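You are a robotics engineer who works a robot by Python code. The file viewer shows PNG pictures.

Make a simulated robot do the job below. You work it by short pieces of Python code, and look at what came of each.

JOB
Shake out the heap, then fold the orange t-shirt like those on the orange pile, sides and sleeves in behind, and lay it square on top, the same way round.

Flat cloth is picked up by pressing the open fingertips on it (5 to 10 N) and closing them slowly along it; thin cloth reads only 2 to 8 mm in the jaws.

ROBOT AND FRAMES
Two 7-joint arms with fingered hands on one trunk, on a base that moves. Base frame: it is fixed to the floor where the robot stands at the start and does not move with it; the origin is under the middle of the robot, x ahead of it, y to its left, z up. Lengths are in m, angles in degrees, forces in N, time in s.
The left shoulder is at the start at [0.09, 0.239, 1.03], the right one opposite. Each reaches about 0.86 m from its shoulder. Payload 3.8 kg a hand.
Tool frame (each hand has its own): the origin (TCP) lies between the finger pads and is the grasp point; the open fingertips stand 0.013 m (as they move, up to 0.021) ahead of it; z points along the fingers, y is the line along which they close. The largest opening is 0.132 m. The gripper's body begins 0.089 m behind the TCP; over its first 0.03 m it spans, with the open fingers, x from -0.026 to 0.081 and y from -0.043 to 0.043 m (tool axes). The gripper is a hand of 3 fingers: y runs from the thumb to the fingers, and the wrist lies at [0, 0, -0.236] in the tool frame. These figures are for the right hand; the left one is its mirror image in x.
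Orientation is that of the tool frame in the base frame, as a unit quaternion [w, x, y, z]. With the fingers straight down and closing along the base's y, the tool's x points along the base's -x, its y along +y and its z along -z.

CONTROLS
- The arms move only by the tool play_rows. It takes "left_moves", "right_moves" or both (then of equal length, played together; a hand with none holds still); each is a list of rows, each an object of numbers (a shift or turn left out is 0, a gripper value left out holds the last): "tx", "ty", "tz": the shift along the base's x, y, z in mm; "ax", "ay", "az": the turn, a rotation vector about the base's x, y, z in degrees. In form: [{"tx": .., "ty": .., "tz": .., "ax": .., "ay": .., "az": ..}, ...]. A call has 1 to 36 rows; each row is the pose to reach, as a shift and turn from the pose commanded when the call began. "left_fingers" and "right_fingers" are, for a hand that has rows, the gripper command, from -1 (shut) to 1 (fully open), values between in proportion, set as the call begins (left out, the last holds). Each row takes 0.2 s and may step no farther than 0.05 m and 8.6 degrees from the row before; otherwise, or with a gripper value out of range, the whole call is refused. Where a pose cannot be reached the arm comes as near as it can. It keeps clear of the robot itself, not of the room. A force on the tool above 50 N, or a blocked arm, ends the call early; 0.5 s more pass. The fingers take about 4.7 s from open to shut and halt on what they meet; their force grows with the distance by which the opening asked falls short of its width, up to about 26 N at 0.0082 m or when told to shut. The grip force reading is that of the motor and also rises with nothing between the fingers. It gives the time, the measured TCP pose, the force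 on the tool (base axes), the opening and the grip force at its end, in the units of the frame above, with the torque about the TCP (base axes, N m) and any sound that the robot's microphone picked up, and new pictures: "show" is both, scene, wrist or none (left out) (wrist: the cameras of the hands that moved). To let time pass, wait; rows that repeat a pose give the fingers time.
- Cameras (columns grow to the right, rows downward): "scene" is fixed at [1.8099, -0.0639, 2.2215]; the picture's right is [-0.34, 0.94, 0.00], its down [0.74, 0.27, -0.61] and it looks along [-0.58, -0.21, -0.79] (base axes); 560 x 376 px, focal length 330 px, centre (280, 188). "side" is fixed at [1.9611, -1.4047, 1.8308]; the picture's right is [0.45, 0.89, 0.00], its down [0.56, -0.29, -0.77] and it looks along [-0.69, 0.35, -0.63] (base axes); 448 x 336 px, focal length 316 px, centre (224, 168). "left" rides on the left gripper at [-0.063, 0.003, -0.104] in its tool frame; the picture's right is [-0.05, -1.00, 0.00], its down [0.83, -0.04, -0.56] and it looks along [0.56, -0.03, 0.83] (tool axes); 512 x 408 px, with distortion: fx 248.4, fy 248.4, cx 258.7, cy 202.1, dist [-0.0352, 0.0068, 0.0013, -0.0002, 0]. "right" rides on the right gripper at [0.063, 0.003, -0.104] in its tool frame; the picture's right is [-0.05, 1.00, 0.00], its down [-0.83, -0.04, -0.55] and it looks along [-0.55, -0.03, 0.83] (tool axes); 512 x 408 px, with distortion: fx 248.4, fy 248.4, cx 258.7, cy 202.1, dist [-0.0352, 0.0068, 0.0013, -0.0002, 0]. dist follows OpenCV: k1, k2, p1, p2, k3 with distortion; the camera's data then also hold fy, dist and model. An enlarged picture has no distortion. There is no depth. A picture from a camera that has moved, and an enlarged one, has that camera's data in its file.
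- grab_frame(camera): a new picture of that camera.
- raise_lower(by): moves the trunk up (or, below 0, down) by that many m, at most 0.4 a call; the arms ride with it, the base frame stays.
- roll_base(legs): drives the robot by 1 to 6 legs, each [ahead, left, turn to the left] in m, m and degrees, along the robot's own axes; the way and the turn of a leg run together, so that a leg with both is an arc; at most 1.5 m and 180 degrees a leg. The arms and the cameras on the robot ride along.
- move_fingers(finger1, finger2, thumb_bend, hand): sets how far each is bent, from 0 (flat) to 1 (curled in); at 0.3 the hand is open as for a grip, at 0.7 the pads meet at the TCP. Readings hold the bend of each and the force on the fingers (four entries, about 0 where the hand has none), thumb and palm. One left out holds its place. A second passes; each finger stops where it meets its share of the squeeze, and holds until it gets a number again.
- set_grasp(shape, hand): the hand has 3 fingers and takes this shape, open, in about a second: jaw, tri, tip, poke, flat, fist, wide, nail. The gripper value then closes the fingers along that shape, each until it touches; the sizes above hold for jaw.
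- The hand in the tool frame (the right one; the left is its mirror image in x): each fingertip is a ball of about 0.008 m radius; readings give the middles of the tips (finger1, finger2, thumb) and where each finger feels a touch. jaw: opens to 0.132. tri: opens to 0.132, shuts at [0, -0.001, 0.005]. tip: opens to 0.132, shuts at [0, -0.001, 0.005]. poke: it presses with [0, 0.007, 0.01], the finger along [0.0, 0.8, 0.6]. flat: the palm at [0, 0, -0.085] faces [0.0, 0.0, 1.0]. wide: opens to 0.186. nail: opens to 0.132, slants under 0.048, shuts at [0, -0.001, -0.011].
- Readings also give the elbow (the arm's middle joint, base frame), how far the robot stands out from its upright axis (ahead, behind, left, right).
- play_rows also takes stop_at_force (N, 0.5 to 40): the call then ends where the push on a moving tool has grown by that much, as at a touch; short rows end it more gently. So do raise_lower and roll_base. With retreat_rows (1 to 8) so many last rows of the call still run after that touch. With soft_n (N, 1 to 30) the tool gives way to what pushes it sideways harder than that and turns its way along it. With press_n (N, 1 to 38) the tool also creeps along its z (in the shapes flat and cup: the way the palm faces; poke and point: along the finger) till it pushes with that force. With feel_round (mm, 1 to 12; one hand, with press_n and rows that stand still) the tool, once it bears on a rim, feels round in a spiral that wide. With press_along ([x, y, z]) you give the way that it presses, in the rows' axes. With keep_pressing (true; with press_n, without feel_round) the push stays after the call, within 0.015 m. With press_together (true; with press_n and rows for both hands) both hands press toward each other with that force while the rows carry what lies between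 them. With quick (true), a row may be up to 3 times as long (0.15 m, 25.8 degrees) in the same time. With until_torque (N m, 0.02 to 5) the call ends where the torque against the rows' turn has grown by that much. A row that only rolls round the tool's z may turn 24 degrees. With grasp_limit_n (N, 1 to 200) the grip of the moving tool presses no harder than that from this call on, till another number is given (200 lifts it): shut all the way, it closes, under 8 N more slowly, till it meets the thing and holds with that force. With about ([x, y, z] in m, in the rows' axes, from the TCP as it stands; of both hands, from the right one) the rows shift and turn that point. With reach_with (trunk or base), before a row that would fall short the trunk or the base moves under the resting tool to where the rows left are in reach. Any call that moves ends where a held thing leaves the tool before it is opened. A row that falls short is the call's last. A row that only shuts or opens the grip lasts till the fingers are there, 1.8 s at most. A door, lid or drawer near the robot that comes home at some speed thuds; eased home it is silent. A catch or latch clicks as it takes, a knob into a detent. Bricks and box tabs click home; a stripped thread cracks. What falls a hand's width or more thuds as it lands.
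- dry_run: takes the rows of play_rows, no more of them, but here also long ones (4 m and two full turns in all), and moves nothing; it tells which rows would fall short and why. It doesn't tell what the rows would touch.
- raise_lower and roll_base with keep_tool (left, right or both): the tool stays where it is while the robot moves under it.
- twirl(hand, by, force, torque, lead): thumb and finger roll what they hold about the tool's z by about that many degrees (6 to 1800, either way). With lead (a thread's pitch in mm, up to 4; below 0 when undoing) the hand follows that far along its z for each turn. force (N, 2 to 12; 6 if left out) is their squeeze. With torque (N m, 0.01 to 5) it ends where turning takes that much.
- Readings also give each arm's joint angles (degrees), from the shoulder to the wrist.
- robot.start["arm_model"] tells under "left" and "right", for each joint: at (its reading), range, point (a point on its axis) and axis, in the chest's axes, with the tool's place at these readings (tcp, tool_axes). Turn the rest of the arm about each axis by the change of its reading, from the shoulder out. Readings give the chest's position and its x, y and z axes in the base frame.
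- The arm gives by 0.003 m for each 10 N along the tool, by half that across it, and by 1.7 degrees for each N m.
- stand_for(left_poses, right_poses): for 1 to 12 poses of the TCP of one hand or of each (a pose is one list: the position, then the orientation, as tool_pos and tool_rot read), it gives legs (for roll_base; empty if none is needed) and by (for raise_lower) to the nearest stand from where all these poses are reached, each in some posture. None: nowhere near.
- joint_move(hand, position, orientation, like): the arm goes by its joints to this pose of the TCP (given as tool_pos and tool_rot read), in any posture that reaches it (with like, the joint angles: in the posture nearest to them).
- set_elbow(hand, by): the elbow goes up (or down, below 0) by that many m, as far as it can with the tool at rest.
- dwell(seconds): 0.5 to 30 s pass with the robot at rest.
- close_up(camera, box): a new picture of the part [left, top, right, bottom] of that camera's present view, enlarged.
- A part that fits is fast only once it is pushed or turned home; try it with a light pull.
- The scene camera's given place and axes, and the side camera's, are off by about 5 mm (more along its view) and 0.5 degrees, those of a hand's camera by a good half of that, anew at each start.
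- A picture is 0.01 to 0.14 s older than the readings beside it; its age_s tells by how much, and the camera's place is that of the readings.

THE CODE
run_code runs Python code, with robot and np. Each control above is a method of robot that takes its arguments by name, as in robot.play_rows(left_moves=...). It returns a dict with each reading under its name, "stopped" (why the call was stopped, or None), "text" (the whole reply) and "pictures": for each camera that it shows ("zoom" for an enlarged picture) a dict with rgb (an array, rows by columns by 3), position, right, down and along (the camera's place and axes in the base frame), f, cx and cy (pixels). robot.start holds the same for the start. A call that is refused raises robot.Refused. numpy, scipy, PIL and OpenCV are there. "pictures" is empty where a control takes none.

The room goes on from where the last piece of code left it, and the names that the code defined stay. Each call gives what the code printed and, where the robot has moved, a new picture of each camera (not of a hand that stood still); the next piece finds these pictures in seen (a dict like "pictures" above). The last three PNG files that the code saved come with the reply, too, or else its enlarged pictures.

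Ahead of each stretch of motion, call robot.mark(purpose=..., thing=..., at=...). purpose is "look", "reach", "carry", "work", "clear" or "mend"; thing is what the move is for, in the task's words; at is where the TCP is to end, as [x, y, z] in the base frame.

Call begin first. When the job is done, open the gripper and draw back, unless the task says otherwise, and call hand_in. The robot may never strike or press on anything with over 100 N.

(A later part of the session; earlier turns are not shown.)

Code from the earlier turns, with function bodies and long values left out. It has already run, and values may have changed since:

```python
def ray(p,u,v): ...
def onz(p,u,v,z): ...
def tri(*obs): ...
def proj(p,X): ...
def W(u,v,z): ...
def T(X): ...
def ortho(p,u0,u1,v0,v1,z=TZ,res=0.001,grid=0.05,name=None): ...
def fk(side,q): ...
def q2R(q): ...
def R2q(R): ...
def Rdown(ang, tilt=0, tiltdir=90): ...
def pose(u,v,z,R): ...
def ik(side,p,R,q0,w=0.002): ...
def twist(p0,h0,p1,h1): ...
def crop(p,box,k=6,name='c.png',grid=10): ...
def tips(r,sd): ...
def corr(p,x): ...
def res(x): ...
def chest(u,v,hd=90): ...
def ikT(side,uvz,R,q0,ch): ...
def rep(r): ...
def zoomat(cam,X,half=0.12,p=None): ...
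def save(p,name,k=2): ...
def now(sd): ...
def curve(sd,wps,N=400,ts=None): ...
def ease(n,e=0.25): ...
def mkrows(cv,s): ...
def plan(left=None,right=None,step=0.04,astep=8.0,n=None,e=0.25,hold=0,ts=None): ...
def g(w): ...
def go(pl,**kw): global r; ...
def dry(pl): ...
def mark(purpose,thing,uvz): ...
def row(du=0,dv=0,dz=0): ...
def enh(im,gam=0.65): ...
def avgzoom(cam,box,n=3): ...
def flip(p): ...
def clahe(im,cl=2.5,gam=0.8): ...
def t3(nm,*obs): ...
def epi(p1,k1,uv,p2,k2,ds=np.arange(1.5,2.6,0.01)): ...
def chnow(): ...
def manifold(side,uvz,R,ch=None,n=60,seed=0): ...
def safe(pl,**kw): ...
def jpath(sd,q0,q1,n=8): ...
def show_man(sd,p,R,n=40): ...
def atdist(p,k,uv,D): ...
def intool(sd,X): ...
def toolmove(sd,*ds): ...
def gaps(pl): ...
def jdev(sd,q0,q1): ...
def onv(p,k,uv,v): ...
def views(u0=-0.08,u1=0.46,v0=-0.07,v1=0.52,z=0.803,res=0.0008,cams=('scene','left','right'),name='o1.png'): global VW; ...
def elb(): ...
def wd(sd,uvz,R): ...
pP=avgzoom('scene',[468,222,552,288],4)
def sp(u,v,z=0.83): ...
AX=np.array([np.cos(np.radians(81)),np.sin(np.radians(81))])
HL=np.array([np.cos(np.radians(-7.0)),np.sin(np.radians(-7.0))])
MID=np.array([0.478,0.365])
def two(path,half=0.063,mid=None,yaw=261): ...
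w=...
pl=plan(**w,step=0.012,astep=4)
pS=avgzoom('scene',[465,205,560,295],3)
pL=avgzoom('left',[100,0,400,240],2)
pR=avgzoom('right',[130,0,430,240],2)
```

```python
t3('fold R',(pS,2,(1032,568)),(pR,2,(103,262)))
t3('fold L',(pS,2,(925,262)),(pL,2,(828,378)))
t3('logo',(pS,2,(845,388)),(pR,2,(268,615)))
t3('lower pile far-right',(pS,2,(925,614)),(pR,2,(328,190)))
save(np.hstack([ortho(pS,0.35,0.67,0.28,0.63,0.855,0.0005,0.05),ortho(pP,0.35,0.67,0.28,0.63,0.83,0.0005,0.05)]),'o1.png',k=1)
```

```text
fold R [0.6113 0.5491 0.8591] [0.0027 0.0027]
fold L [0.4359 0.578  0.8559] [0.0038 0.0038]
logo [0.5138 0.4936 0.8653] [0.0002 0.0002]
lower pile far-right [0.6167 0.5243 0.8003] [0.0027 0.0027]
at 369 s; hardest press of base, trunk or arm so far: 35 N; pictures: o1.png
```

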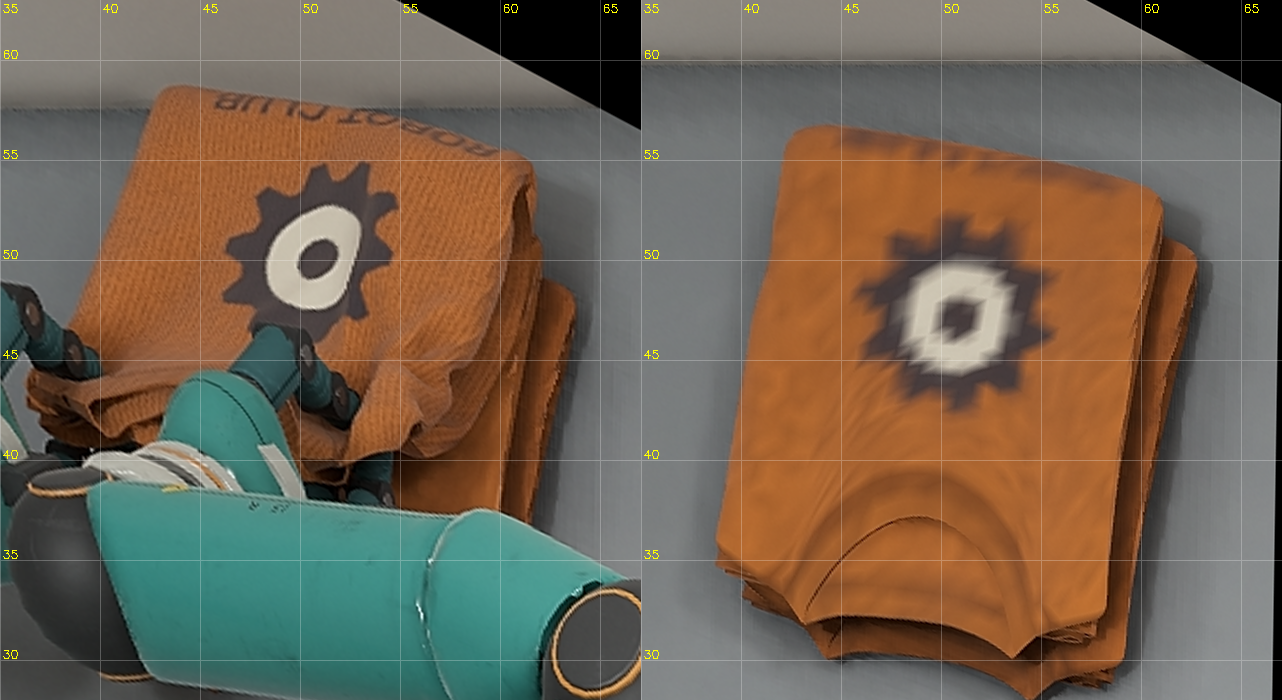

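```python
w=two([(0.010,0.876,52),(0.001,0.863,54)],mid=MID+np.array([-0.001,0]))
pl=plan(**w,step=0.008,astep=3); print(len(pl['left_moves']))
safe(pl); elb()
pS=avgzoom('scene',[465,205,560,295],3); save(pS['rgb'],'z1.png',k=2)
pL=avgzoom('left',[20,30,400,330],2); pR=avgzoom('right',[130,10,512,320],2)
save(np.hstack([pL['rgb'],pR['rgb']]),'z2.png',k=1)
save(np.hstack([ortho(pS,0.35,0.67,0.28,0.63,0.858,0.0005,0.05),ortho(pP,0.35,0.67,0.28,0.63,0.83,0.0005,0.05)]),'o1.png',k=1)
```

```text
6
t 370.6 stopped None {"left joints allow a turn about the tool's z of": [320.0, -90.0], "right joints allow a turn about the tool's z of": [320.0, -140.0], 'hardest press of base, trunk or arm so far': '35 N', 'stops so far': 1}
left [0.4145 0.3736 0.8631] z [ 0.12  0.8  -0.59] y [-0.09 -0.58 -0.81] F [1.3 0.8 0.2] open 0.0004 grip 26.1 q [ 133.   36. -125.  110. -145.   62.  131.]
right [0.5396 0.3586 0.8639] z [ 0.13  0.8  -0.59] y [-0.09 -0.58 -0.81] F [-1.5  1.   0.6] open 0.0 grip 26.3 q [105.  50. -91. 113.  27. -79. -76.]
base [ 0.3798 -0.2382] 82.6 chest z 1.1015
elbows L [0.181 0.176 1.219] R [0.782 0.094 1.099]
at 371 s; hardest press of base, trunk or arm so far: 35 N; pictures: scene, right, left, side, z1.png, z2.png, o1.png
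```

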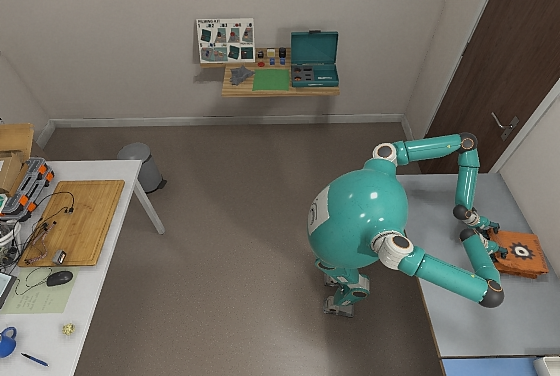

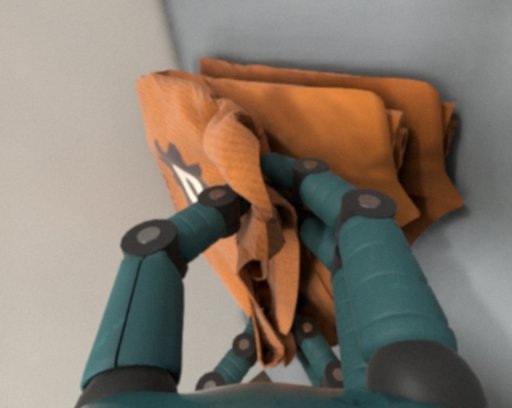

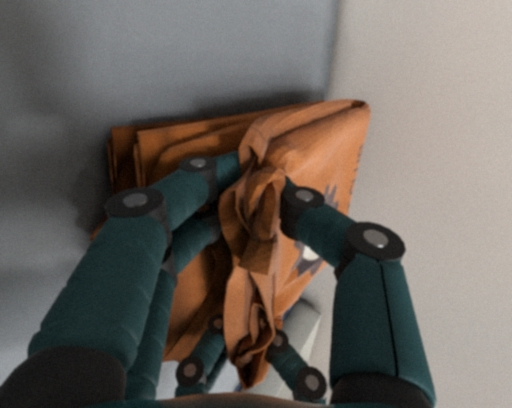

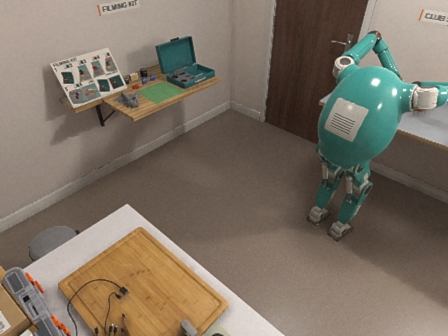

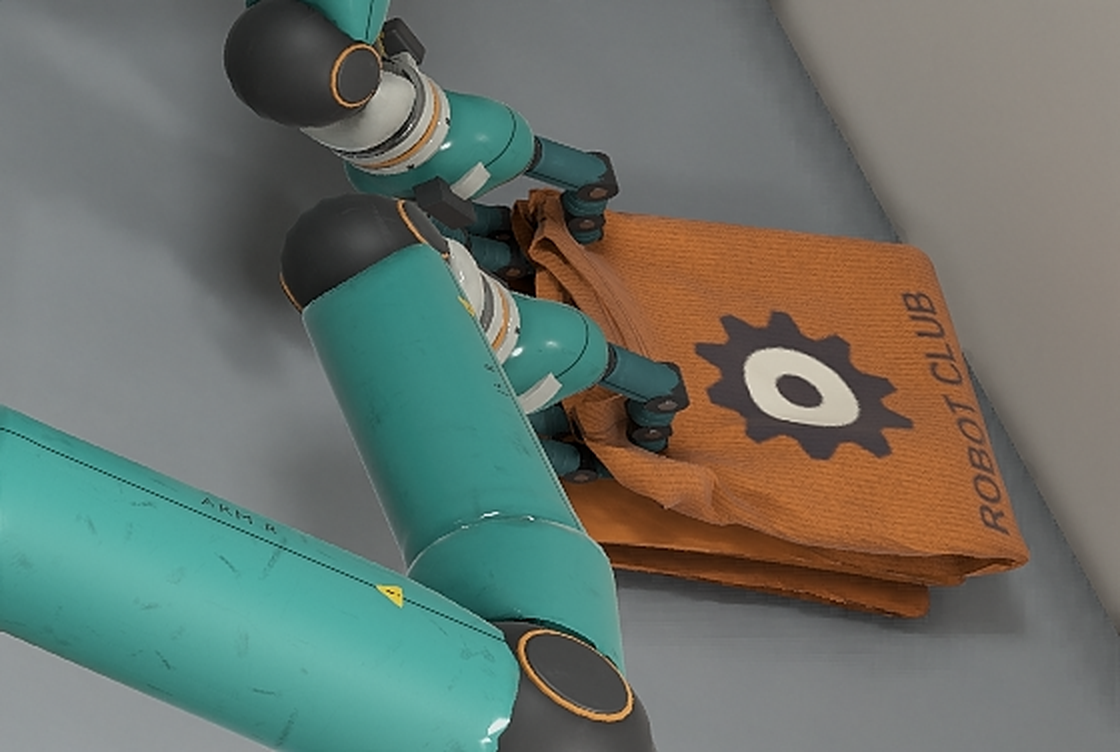

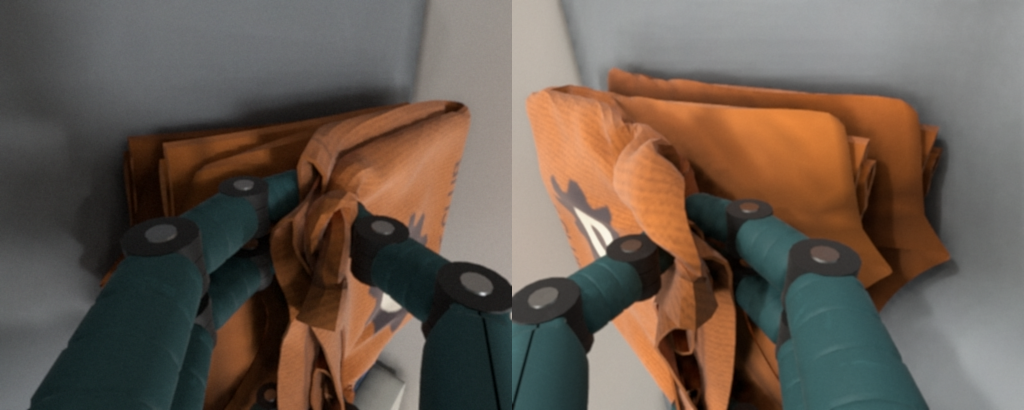

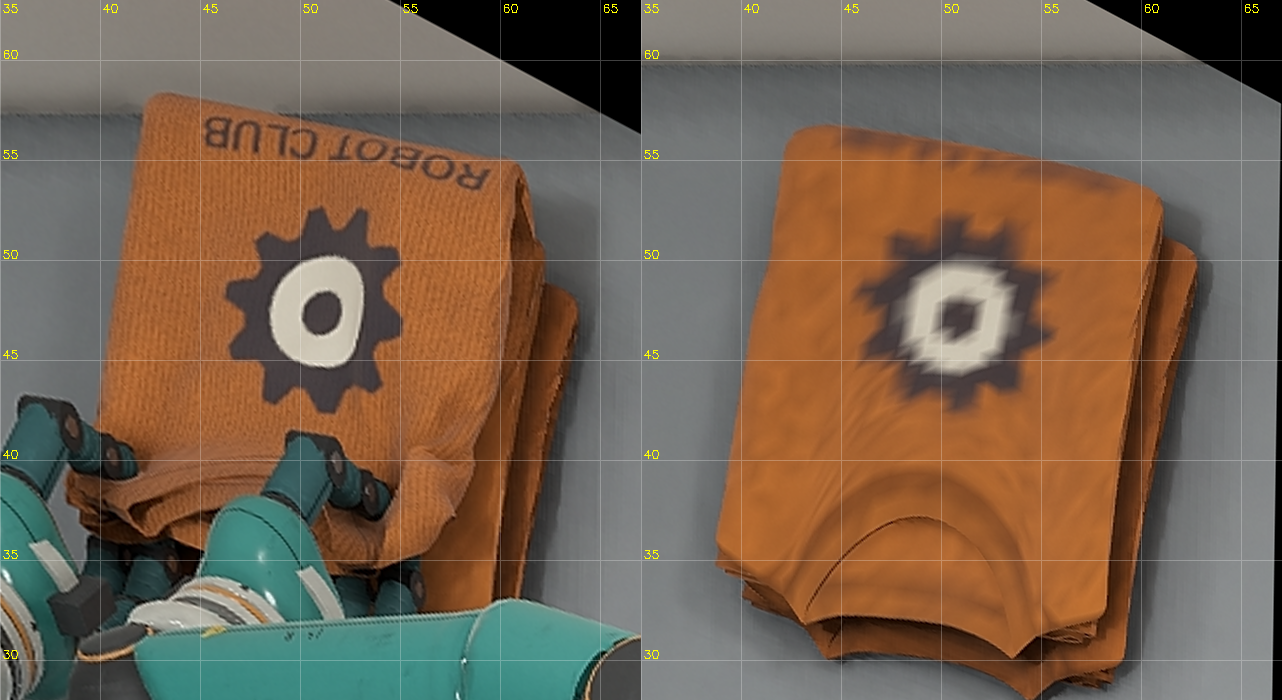

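```python
w=two([(-0.015,0.862,55)],mid=MID+np.array([-0.001,0]))
pl=plan(**w,n=4)
safe(pl); elb()
pS=avgzoom('scene',[465,205,560,295],3)
save(np.hstack([ortho(pS,0.35,0.67,0.28,0.63,0.858,0.0005,0.05),ortho(pP,0.35,0.67,0.28,0.63,0.83,0.0005,0.05)]),'o1.png',k=1)
save(pS['rgb'],'z1.png',k=2)
```

```text
t 372.1 stopped None {"left joints allow a turn about the tool's z of": [330.0, -80.0], "right joints allow a turn about the tool's z of": [310.0, -150.0], 'hardest press of base, trunk or arm so far': '35 N', 'stops so far': 1}
left [0.4118 0.3579 0.8615] z [ 0.13  0.81 -0.57] y [-0.08 -0.57 -0.82] F [1.5 0.8 0.6] open 0.0004 grip 26.2 q [ 133.   36. -125.  114. -147.   66.  134.]
right [0.5371 0.3427 0.8613] z [ 0.13  0.81 -0.57] y [-0.09 -0.57 -0.82] F [-1.3  0.7  0. ] open 0.0 grip 25.8 q [104.  50. -92. 117.  24. -82. -73.]
base [ 0.3798 -0.2382] 82.6 chest z 1.1014
elbows L [0.178 0.178 1.216] R [0.784 0.094 1.094]
at 372 s; hardest press of base, trunk or arm so far: 35 N; pictures: scene, right, left, side, o1.png, z1.png
```

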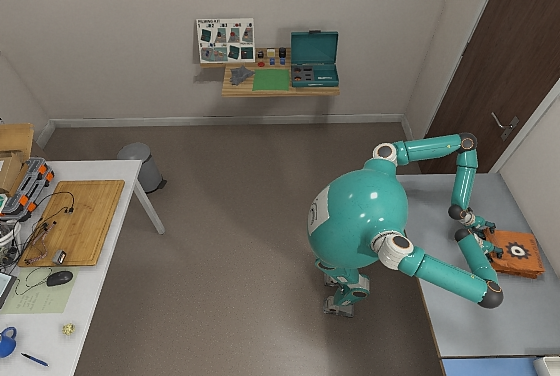

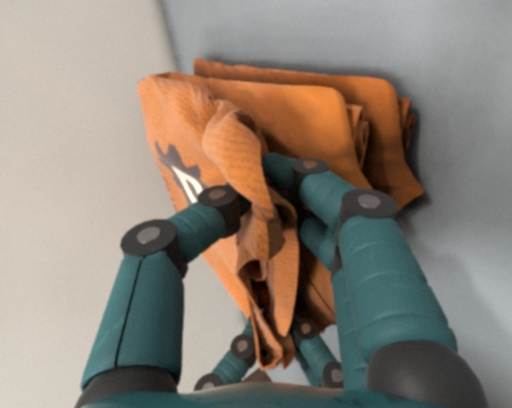

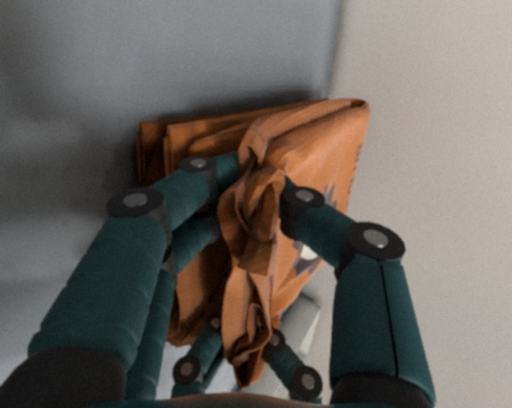

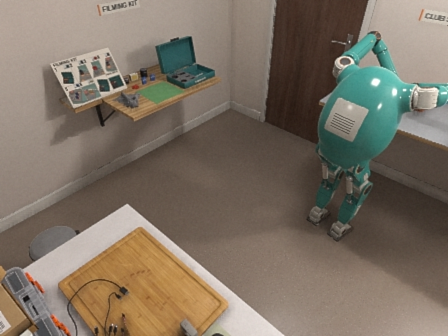

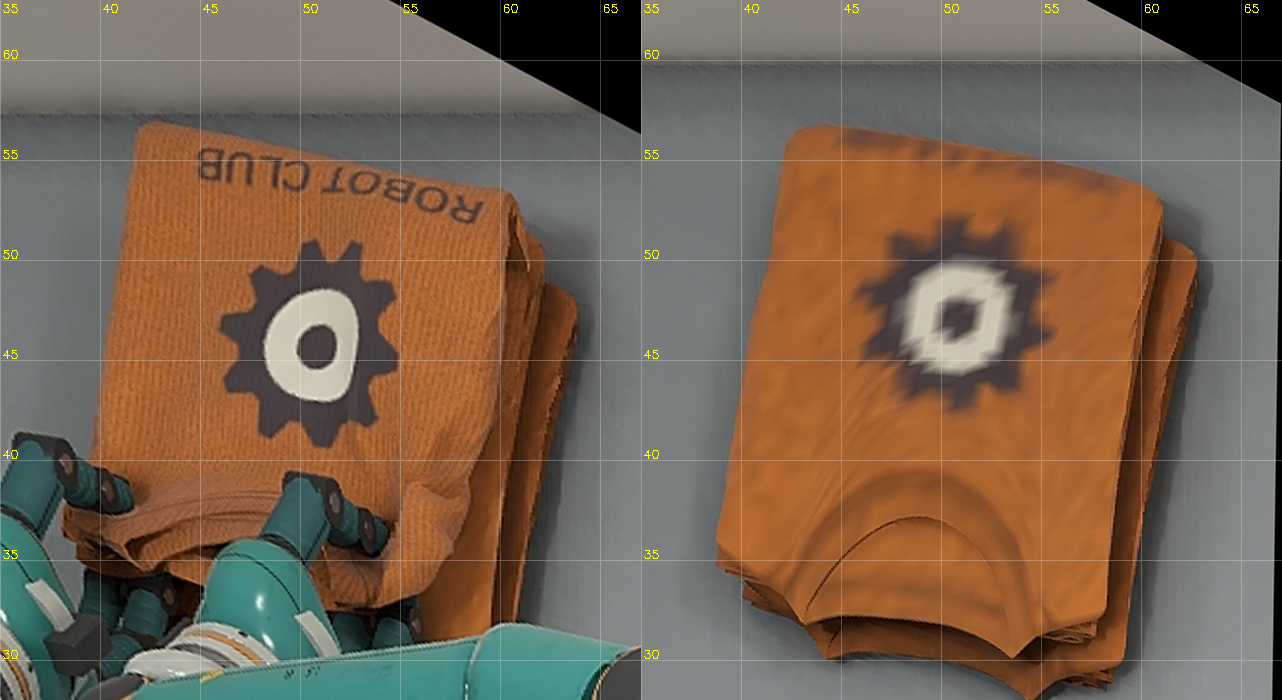

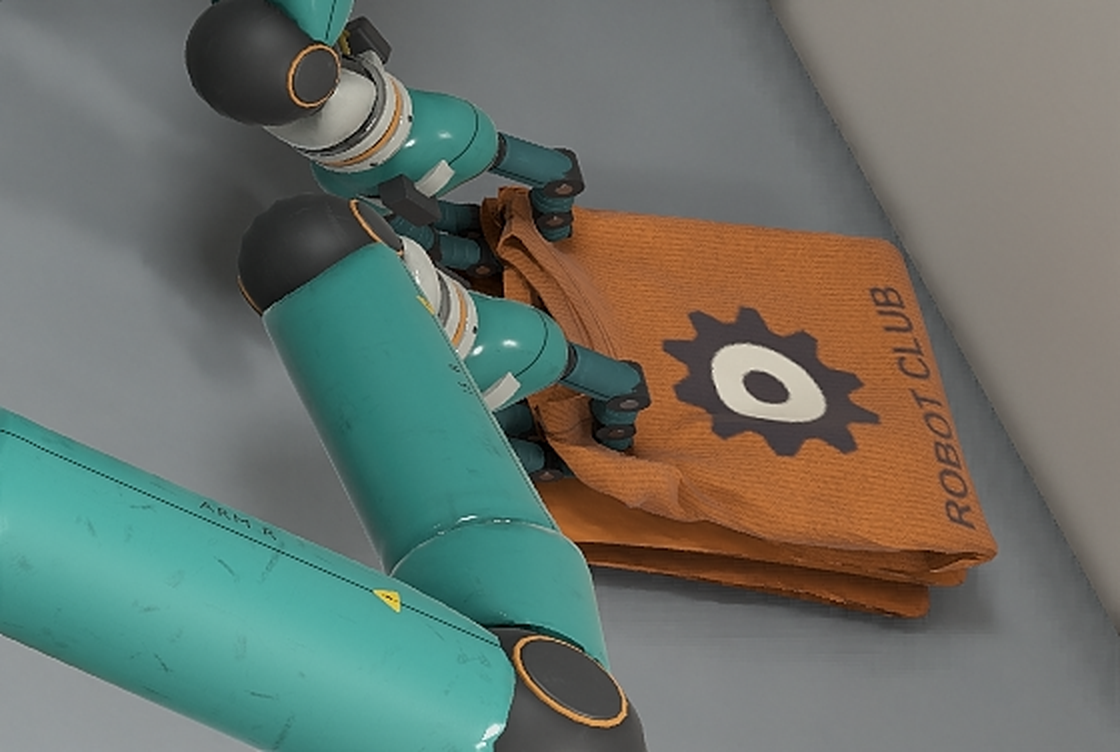

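```python
mark('clear','folded orange t-shirt',(0.395,0.26,0.90))
pl=plan(**two([(-0.015,0.871,55)],mid=MID+np.array([-0.001,0])),n=6,e=0.05)
safe(pl,left_fingers=g(0.04),right_fingers=g(0.04))
pl=plan(**two([(-0.045,0.870,55),(-0.075,0.873,53),(-0.115,0.900,46)],mid=MID+np.array([-0.001,0])),step=0.011,astep=3)
print(len(pl['left_moves']))
safe(pl); elb()
pS=avgzoom('scene',[465,205,560,295],4)
save(np.hstack([ortho(pS,0.35,0.67,0.28,0.63,0.855,0.0005,0.05),ortho(pP,0.35,0.67,0.28,0.63,0.83,0.0005,0.05)]),'o1.png',k=1)
save(pS['rgb'],'z1.png',k=2)
pL=avgzoom('left',[130,60,420,330],2); pR=avgzoom('right',[90,40,380,320],2)
save(np.hstack([pL['rgb'],pR['rgb']]),'z2.png',k=2)
```

```text
t 373.8 stopped None {"left joints allow a turn about the tool's z of": [330.0, -90.0], "right joints allow a turn about the tool's z of": [320.0, -150.0], 'hardest press of base, trunk or arm so far': '35 N', 'stops so far': 1}
left [0.4122 0.359  0.8733] z [ 0.13  0.81 -0.57] y [-0.09 -0.56 -0.82] F [0.2 0.3 5.3] open 0.0443 grip 0.1 q [ 134.   37. -125.  114. -146.   65.  133.]
right [0.5375 0.3425 0.8727] z [ 0.12  0.81 -0.57] y [-0.09 -0.57 -0.82] F [-0.7  0.4  2.3] open 0.0446 grip 0.1 q [105.  51. -91. 117.  26. -82. -74.]
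base [ 0.3798 -0.2383] 82.6 chest z 1.1018
13
t 376.9 stopped None {"left joints allow a turn about the tool's z of": [340.0, -100.0], "right joints allow a turn about the tool's z of": [270.0, -150.0], 'hardest press of base, trunk or arm so far': '35 N', 'stops so far': 1}
left [0.3958 0.2585 0.8975] z [ 0.12  0.71 -0.7 ] y [-0.11 -0.69 -0.72] F [-0.1  0.6  0.1] open 0.0403 grip 0.0 q [ 141.   41. -120.  131. -133.   69.  133.]
right [0.5219 0.2438 0.899 ] z [ 0.12  0.71 -0.69] y [-0.1  -0.68 -0.72] F [-0.3  0.4  0.4] open 0.04 grip 0.1 q [108.  52. -86. 134.  40. -95. -70.]
base [ 0.3798 -0.2382] 82.6 chest z 1.1033
elbows L [0.164 0.156 1.271] R [0.786 0.09  1.124]
at 377 s; hardest press of base, trunk or arm so far: 35 N; pictures: scene, right, left, side, o1.png, z1.png
```

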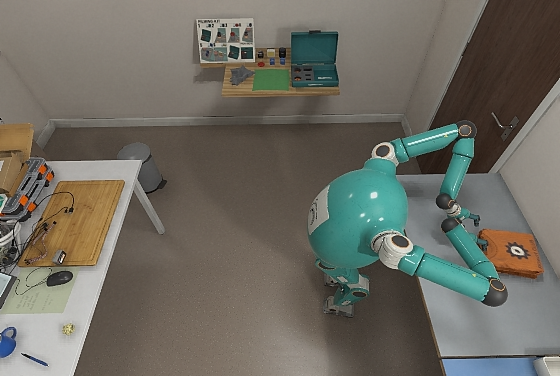

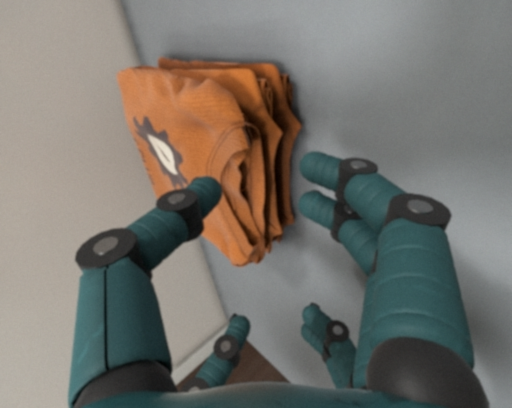

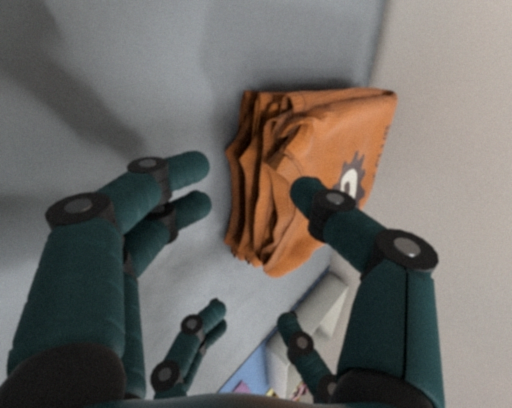

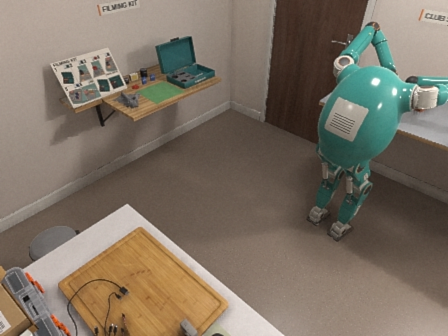

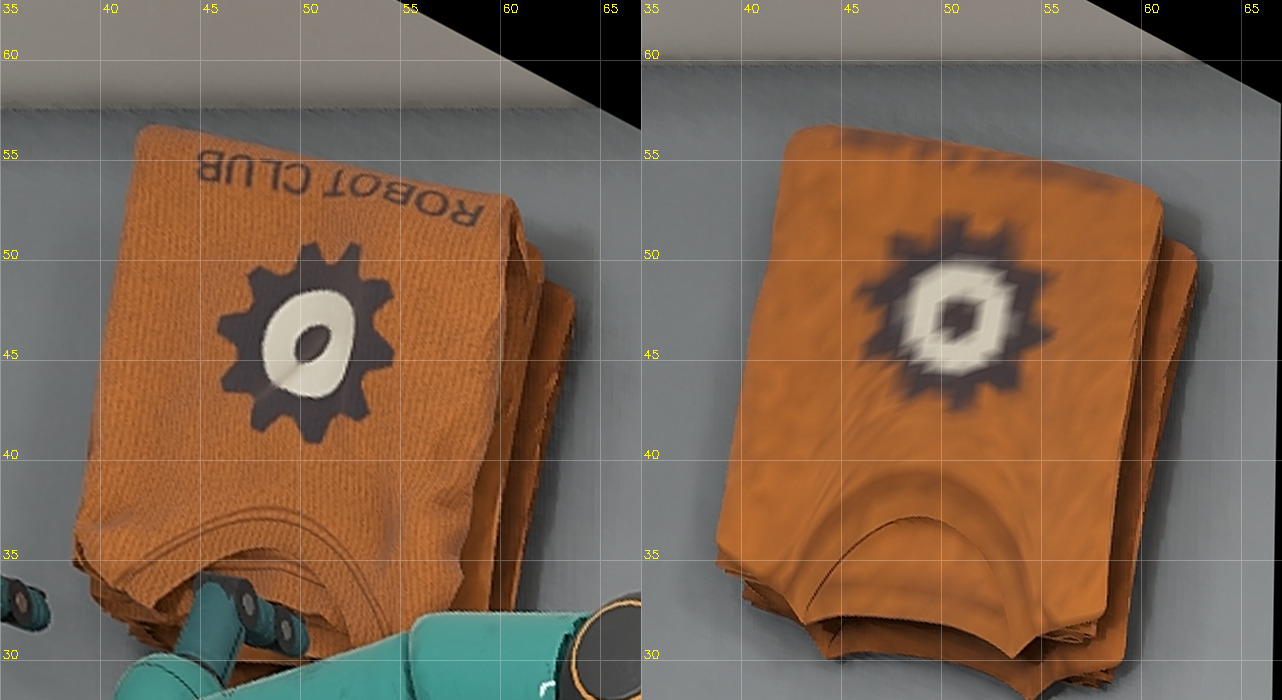

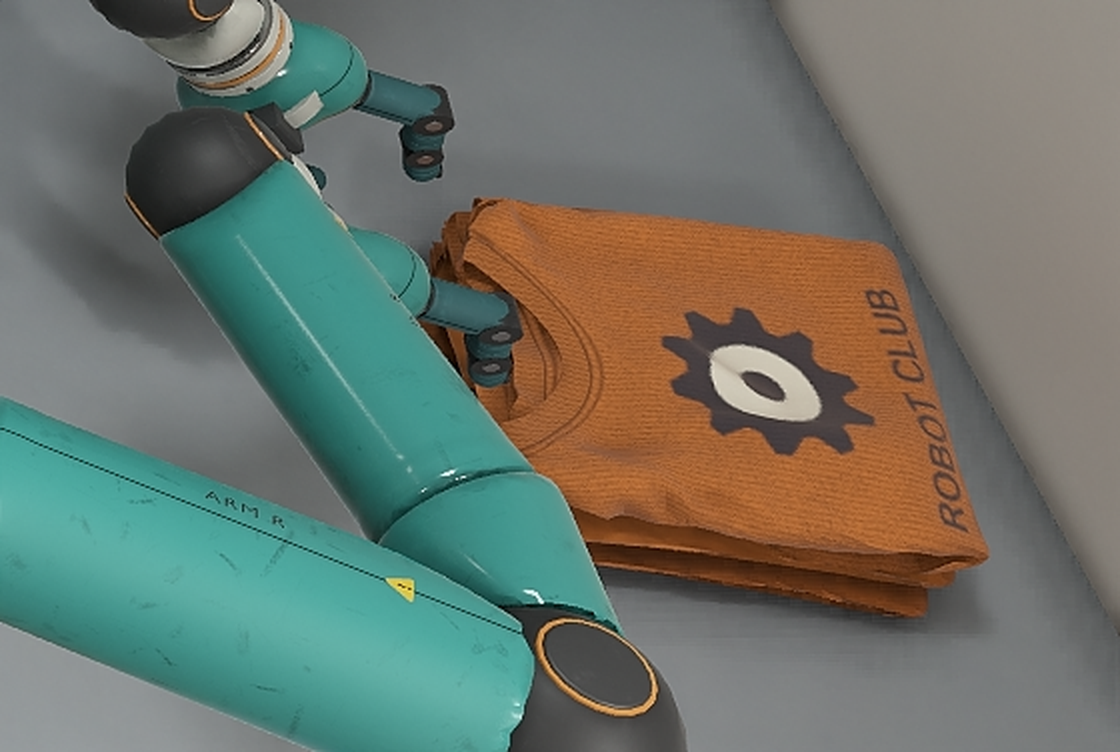

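```python
pL=avgzoom('left',[200,70,420,290],3); pR=avgzoom('right',[100,45,330,275],3)
save(pL['rgb'],'z2.png',k=2); save(pR['rgb'],'z3.png',k=2)
```

```text
at 377 s; hardest press of base, trunk or arm so far: 35 N; pictures: z2.png, z3.png
```

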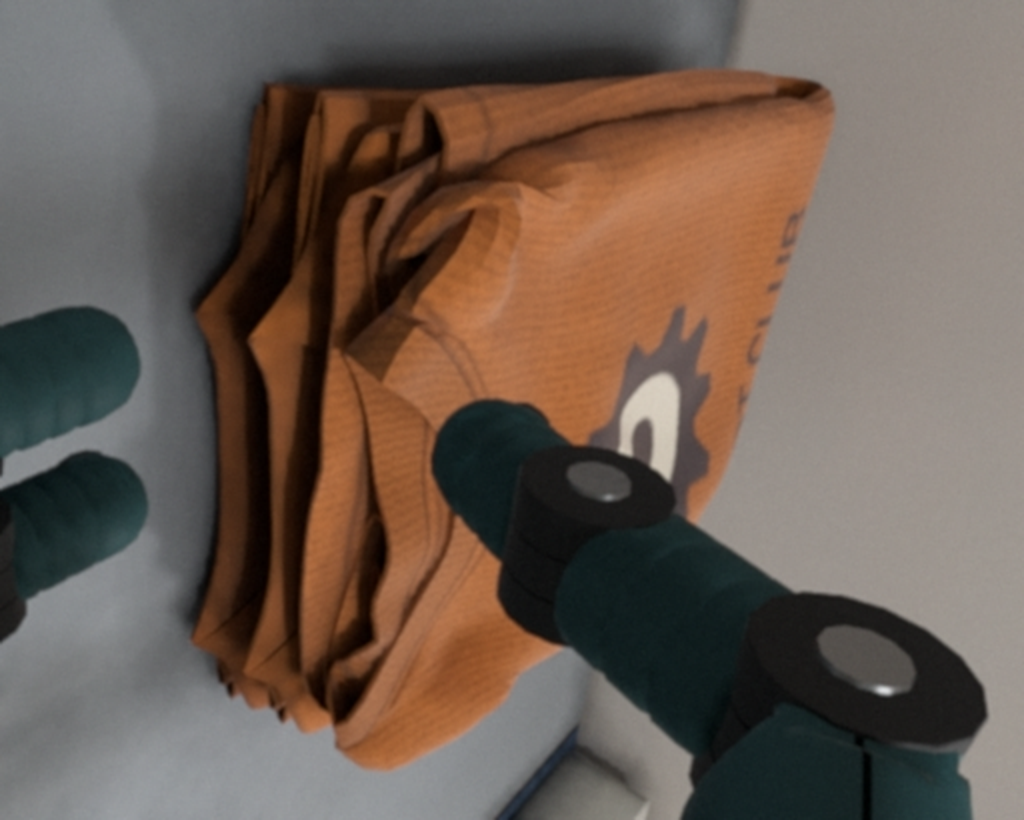

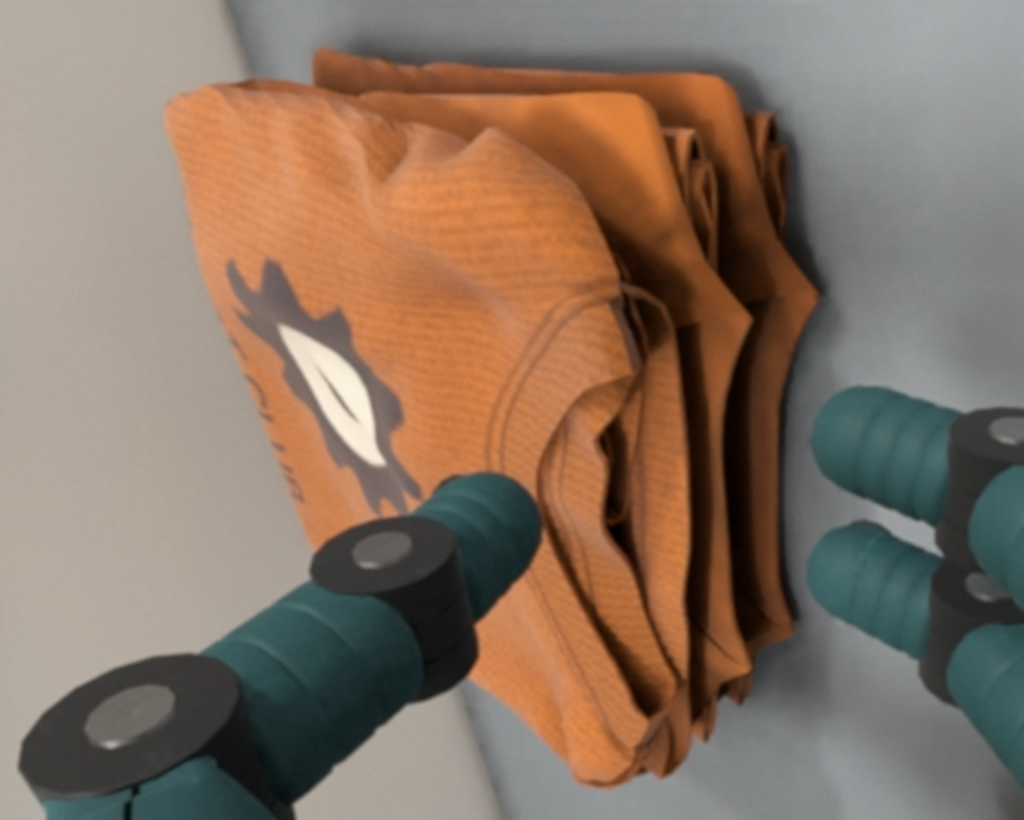

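```python
t3('logo',(pS,2,(763,385)),(pL,2,(641,445)),(pR,2,(332,390)))
t3('fold R',(pS,2,(988,555)),(pR,2,(168,103)))
t3('fold L',(pS,2,(885,247)),(pL,2,(831,97)))
t3('R hump',(pS,2,(630,492)),(pR,2,(492,128)))
t3('L corner',(pS,2,(495,199)),(pL,2,(520,187)))
t3('tip A',(pL,2,(385,380)),(pR,2,(648,718)),(pS,2,(464,262)))
t3('pile2 tip L',(pL,2,(250,338)),(pR,2,(752,672)))
t3('pile2 tip R',(pL,2,(245,670)),(pR,2,(752,320)))
t3('pile1 tip L',(pL,2,(197,313)),(pR,2,(795,632)))
t3('pile1 tip R',(pL,2,(193,638)),(pR,2,(821,297)))
```

```text
logo [0.5147 0.4415 0.8698] [0.0042 0.004  0.0023]
fold R [0.6065 0.5269 0.8611] [0.001 0.001]
fold L [0.4306 0.5541 0.864 ] [0.0034 0.0034]
R hump [0.5718 0.3586 0.8471] [0.0087 0.0087]
L corner [0.3964 0.3483 0.8691] [0.0007 0.0007]
tip A [0.4309 0.3179 0.8598] [0.0018 0.0026 0.0039]
pile2 tip L [0.429  0.3074 0.8259] [0. 0.]
pile2 tip R [0.5313 0.2896 0.8277] [0.0006 0.0006]
pile1 tip L [0.4307 0.309  0.8045] [0. 0.]
pile1 tip R [0.5314 0.2873 0.8065] [0.0005 0.0005]
at 377 s; hardest press of base, trunk or arm so far: 35 N; pictures: none, as the robot has not moved
```

```python
w=two([(-0.150,0.955,34),(-0.190,1.005,20)],mid=MID+np.array([-0.001,0]),half=0.085)
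print([wd(sd,*w[sd][-1]) for sd in ('left','right')])
mark('clear','folded orange t-shirt on the pile',w['right'][-1][0])
pl=plan(**w,n=14)
safe(pl,left_fingers=1,right_fingers=1); elb()
pS=avgzoom('scene',[465,205,560,295],4); save(pS['rgb'],'z1.png',k=2)
fl=robot.grab_frame(camera='left')['pictures']['left']; fr=robot.grab_frame(camera='right')['pictures']['right']
save(np.hstack([ortho(fl,0.35,0.67,0.26,0.62,0.855,0.0006,0.05),ortho(fr,0.35,0.67,0.26,0.62,0.855,0.0006,0.05)]),'o1.png',k=1)
```

```text
[0.394, 0.334]
t 380.2 stopped None {"left joints allow a turn about the tool's z of": [260.0, -80.0], "right joints allow a turn about the tool's z of": [250.0, -90.0], 'hardest press of base, trunk or arm so far': '35 N', 'stops so far': 1}
left [0.3639 0.1875 1.0052] z [ 0.05  0.34 -0.94] y [-0.15 -0.93 -0.34] F [0.4 0.5 0. ] open 0.1307 grip 0.0 q [ 152.   60. -104.  128.  -80.   68.   93.]
right [0.5319 0.1669 1.004 ] z [ 0.05  0.33 -0.94] y [-0.15 -0.93 -0.34] F [-0.2  0.1  0. ] open 0.131 grip 0.0 q [120.  62. -66. 130.  92. -95. -83.]
base [ 0.3798 -0.2382] 82.6 chest z 1.1028
elbows L [0.068 0.104 1.324] R [0.816 0.055 1.205]
at 380 s; hardest press of base, trunk or arm so far: 35 N; pictures: scene, right, left, side, z1.png, o1.png
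```

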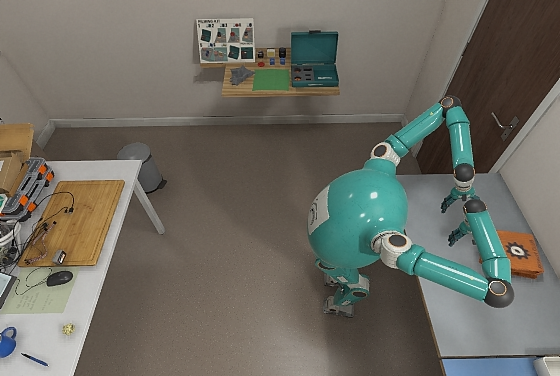

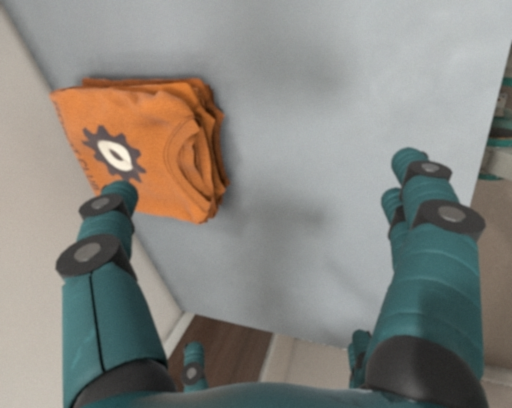

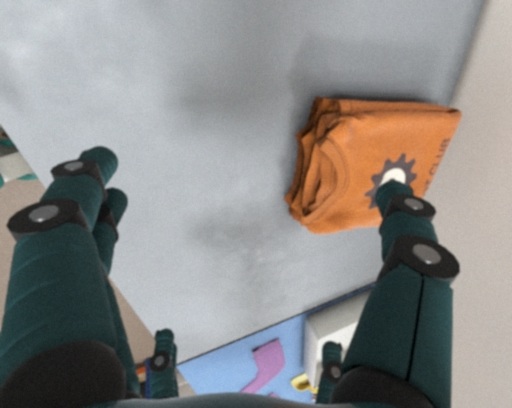

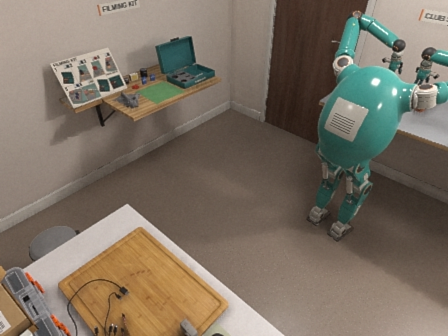

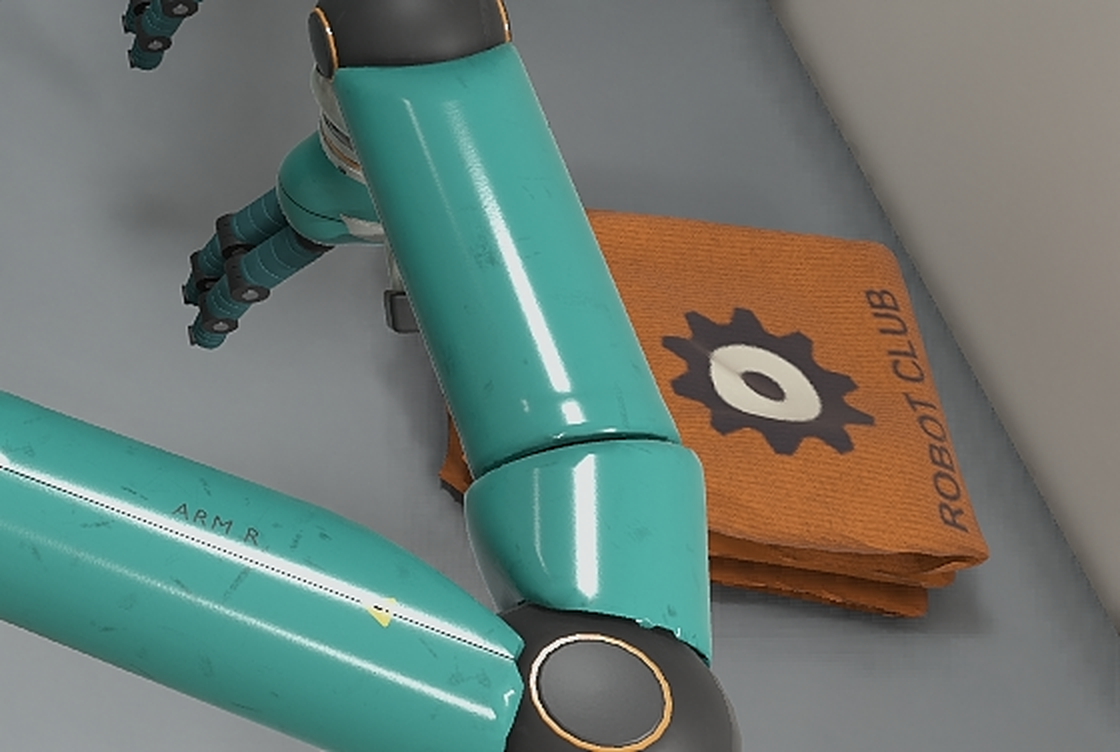

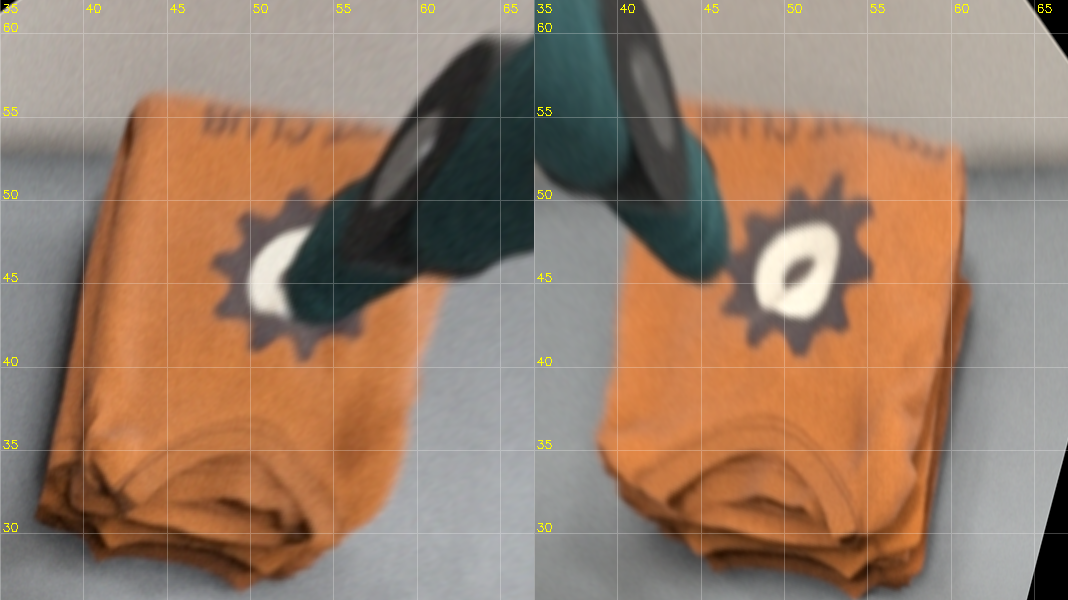

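Request:
hand_in()

```text
Handed in.
```

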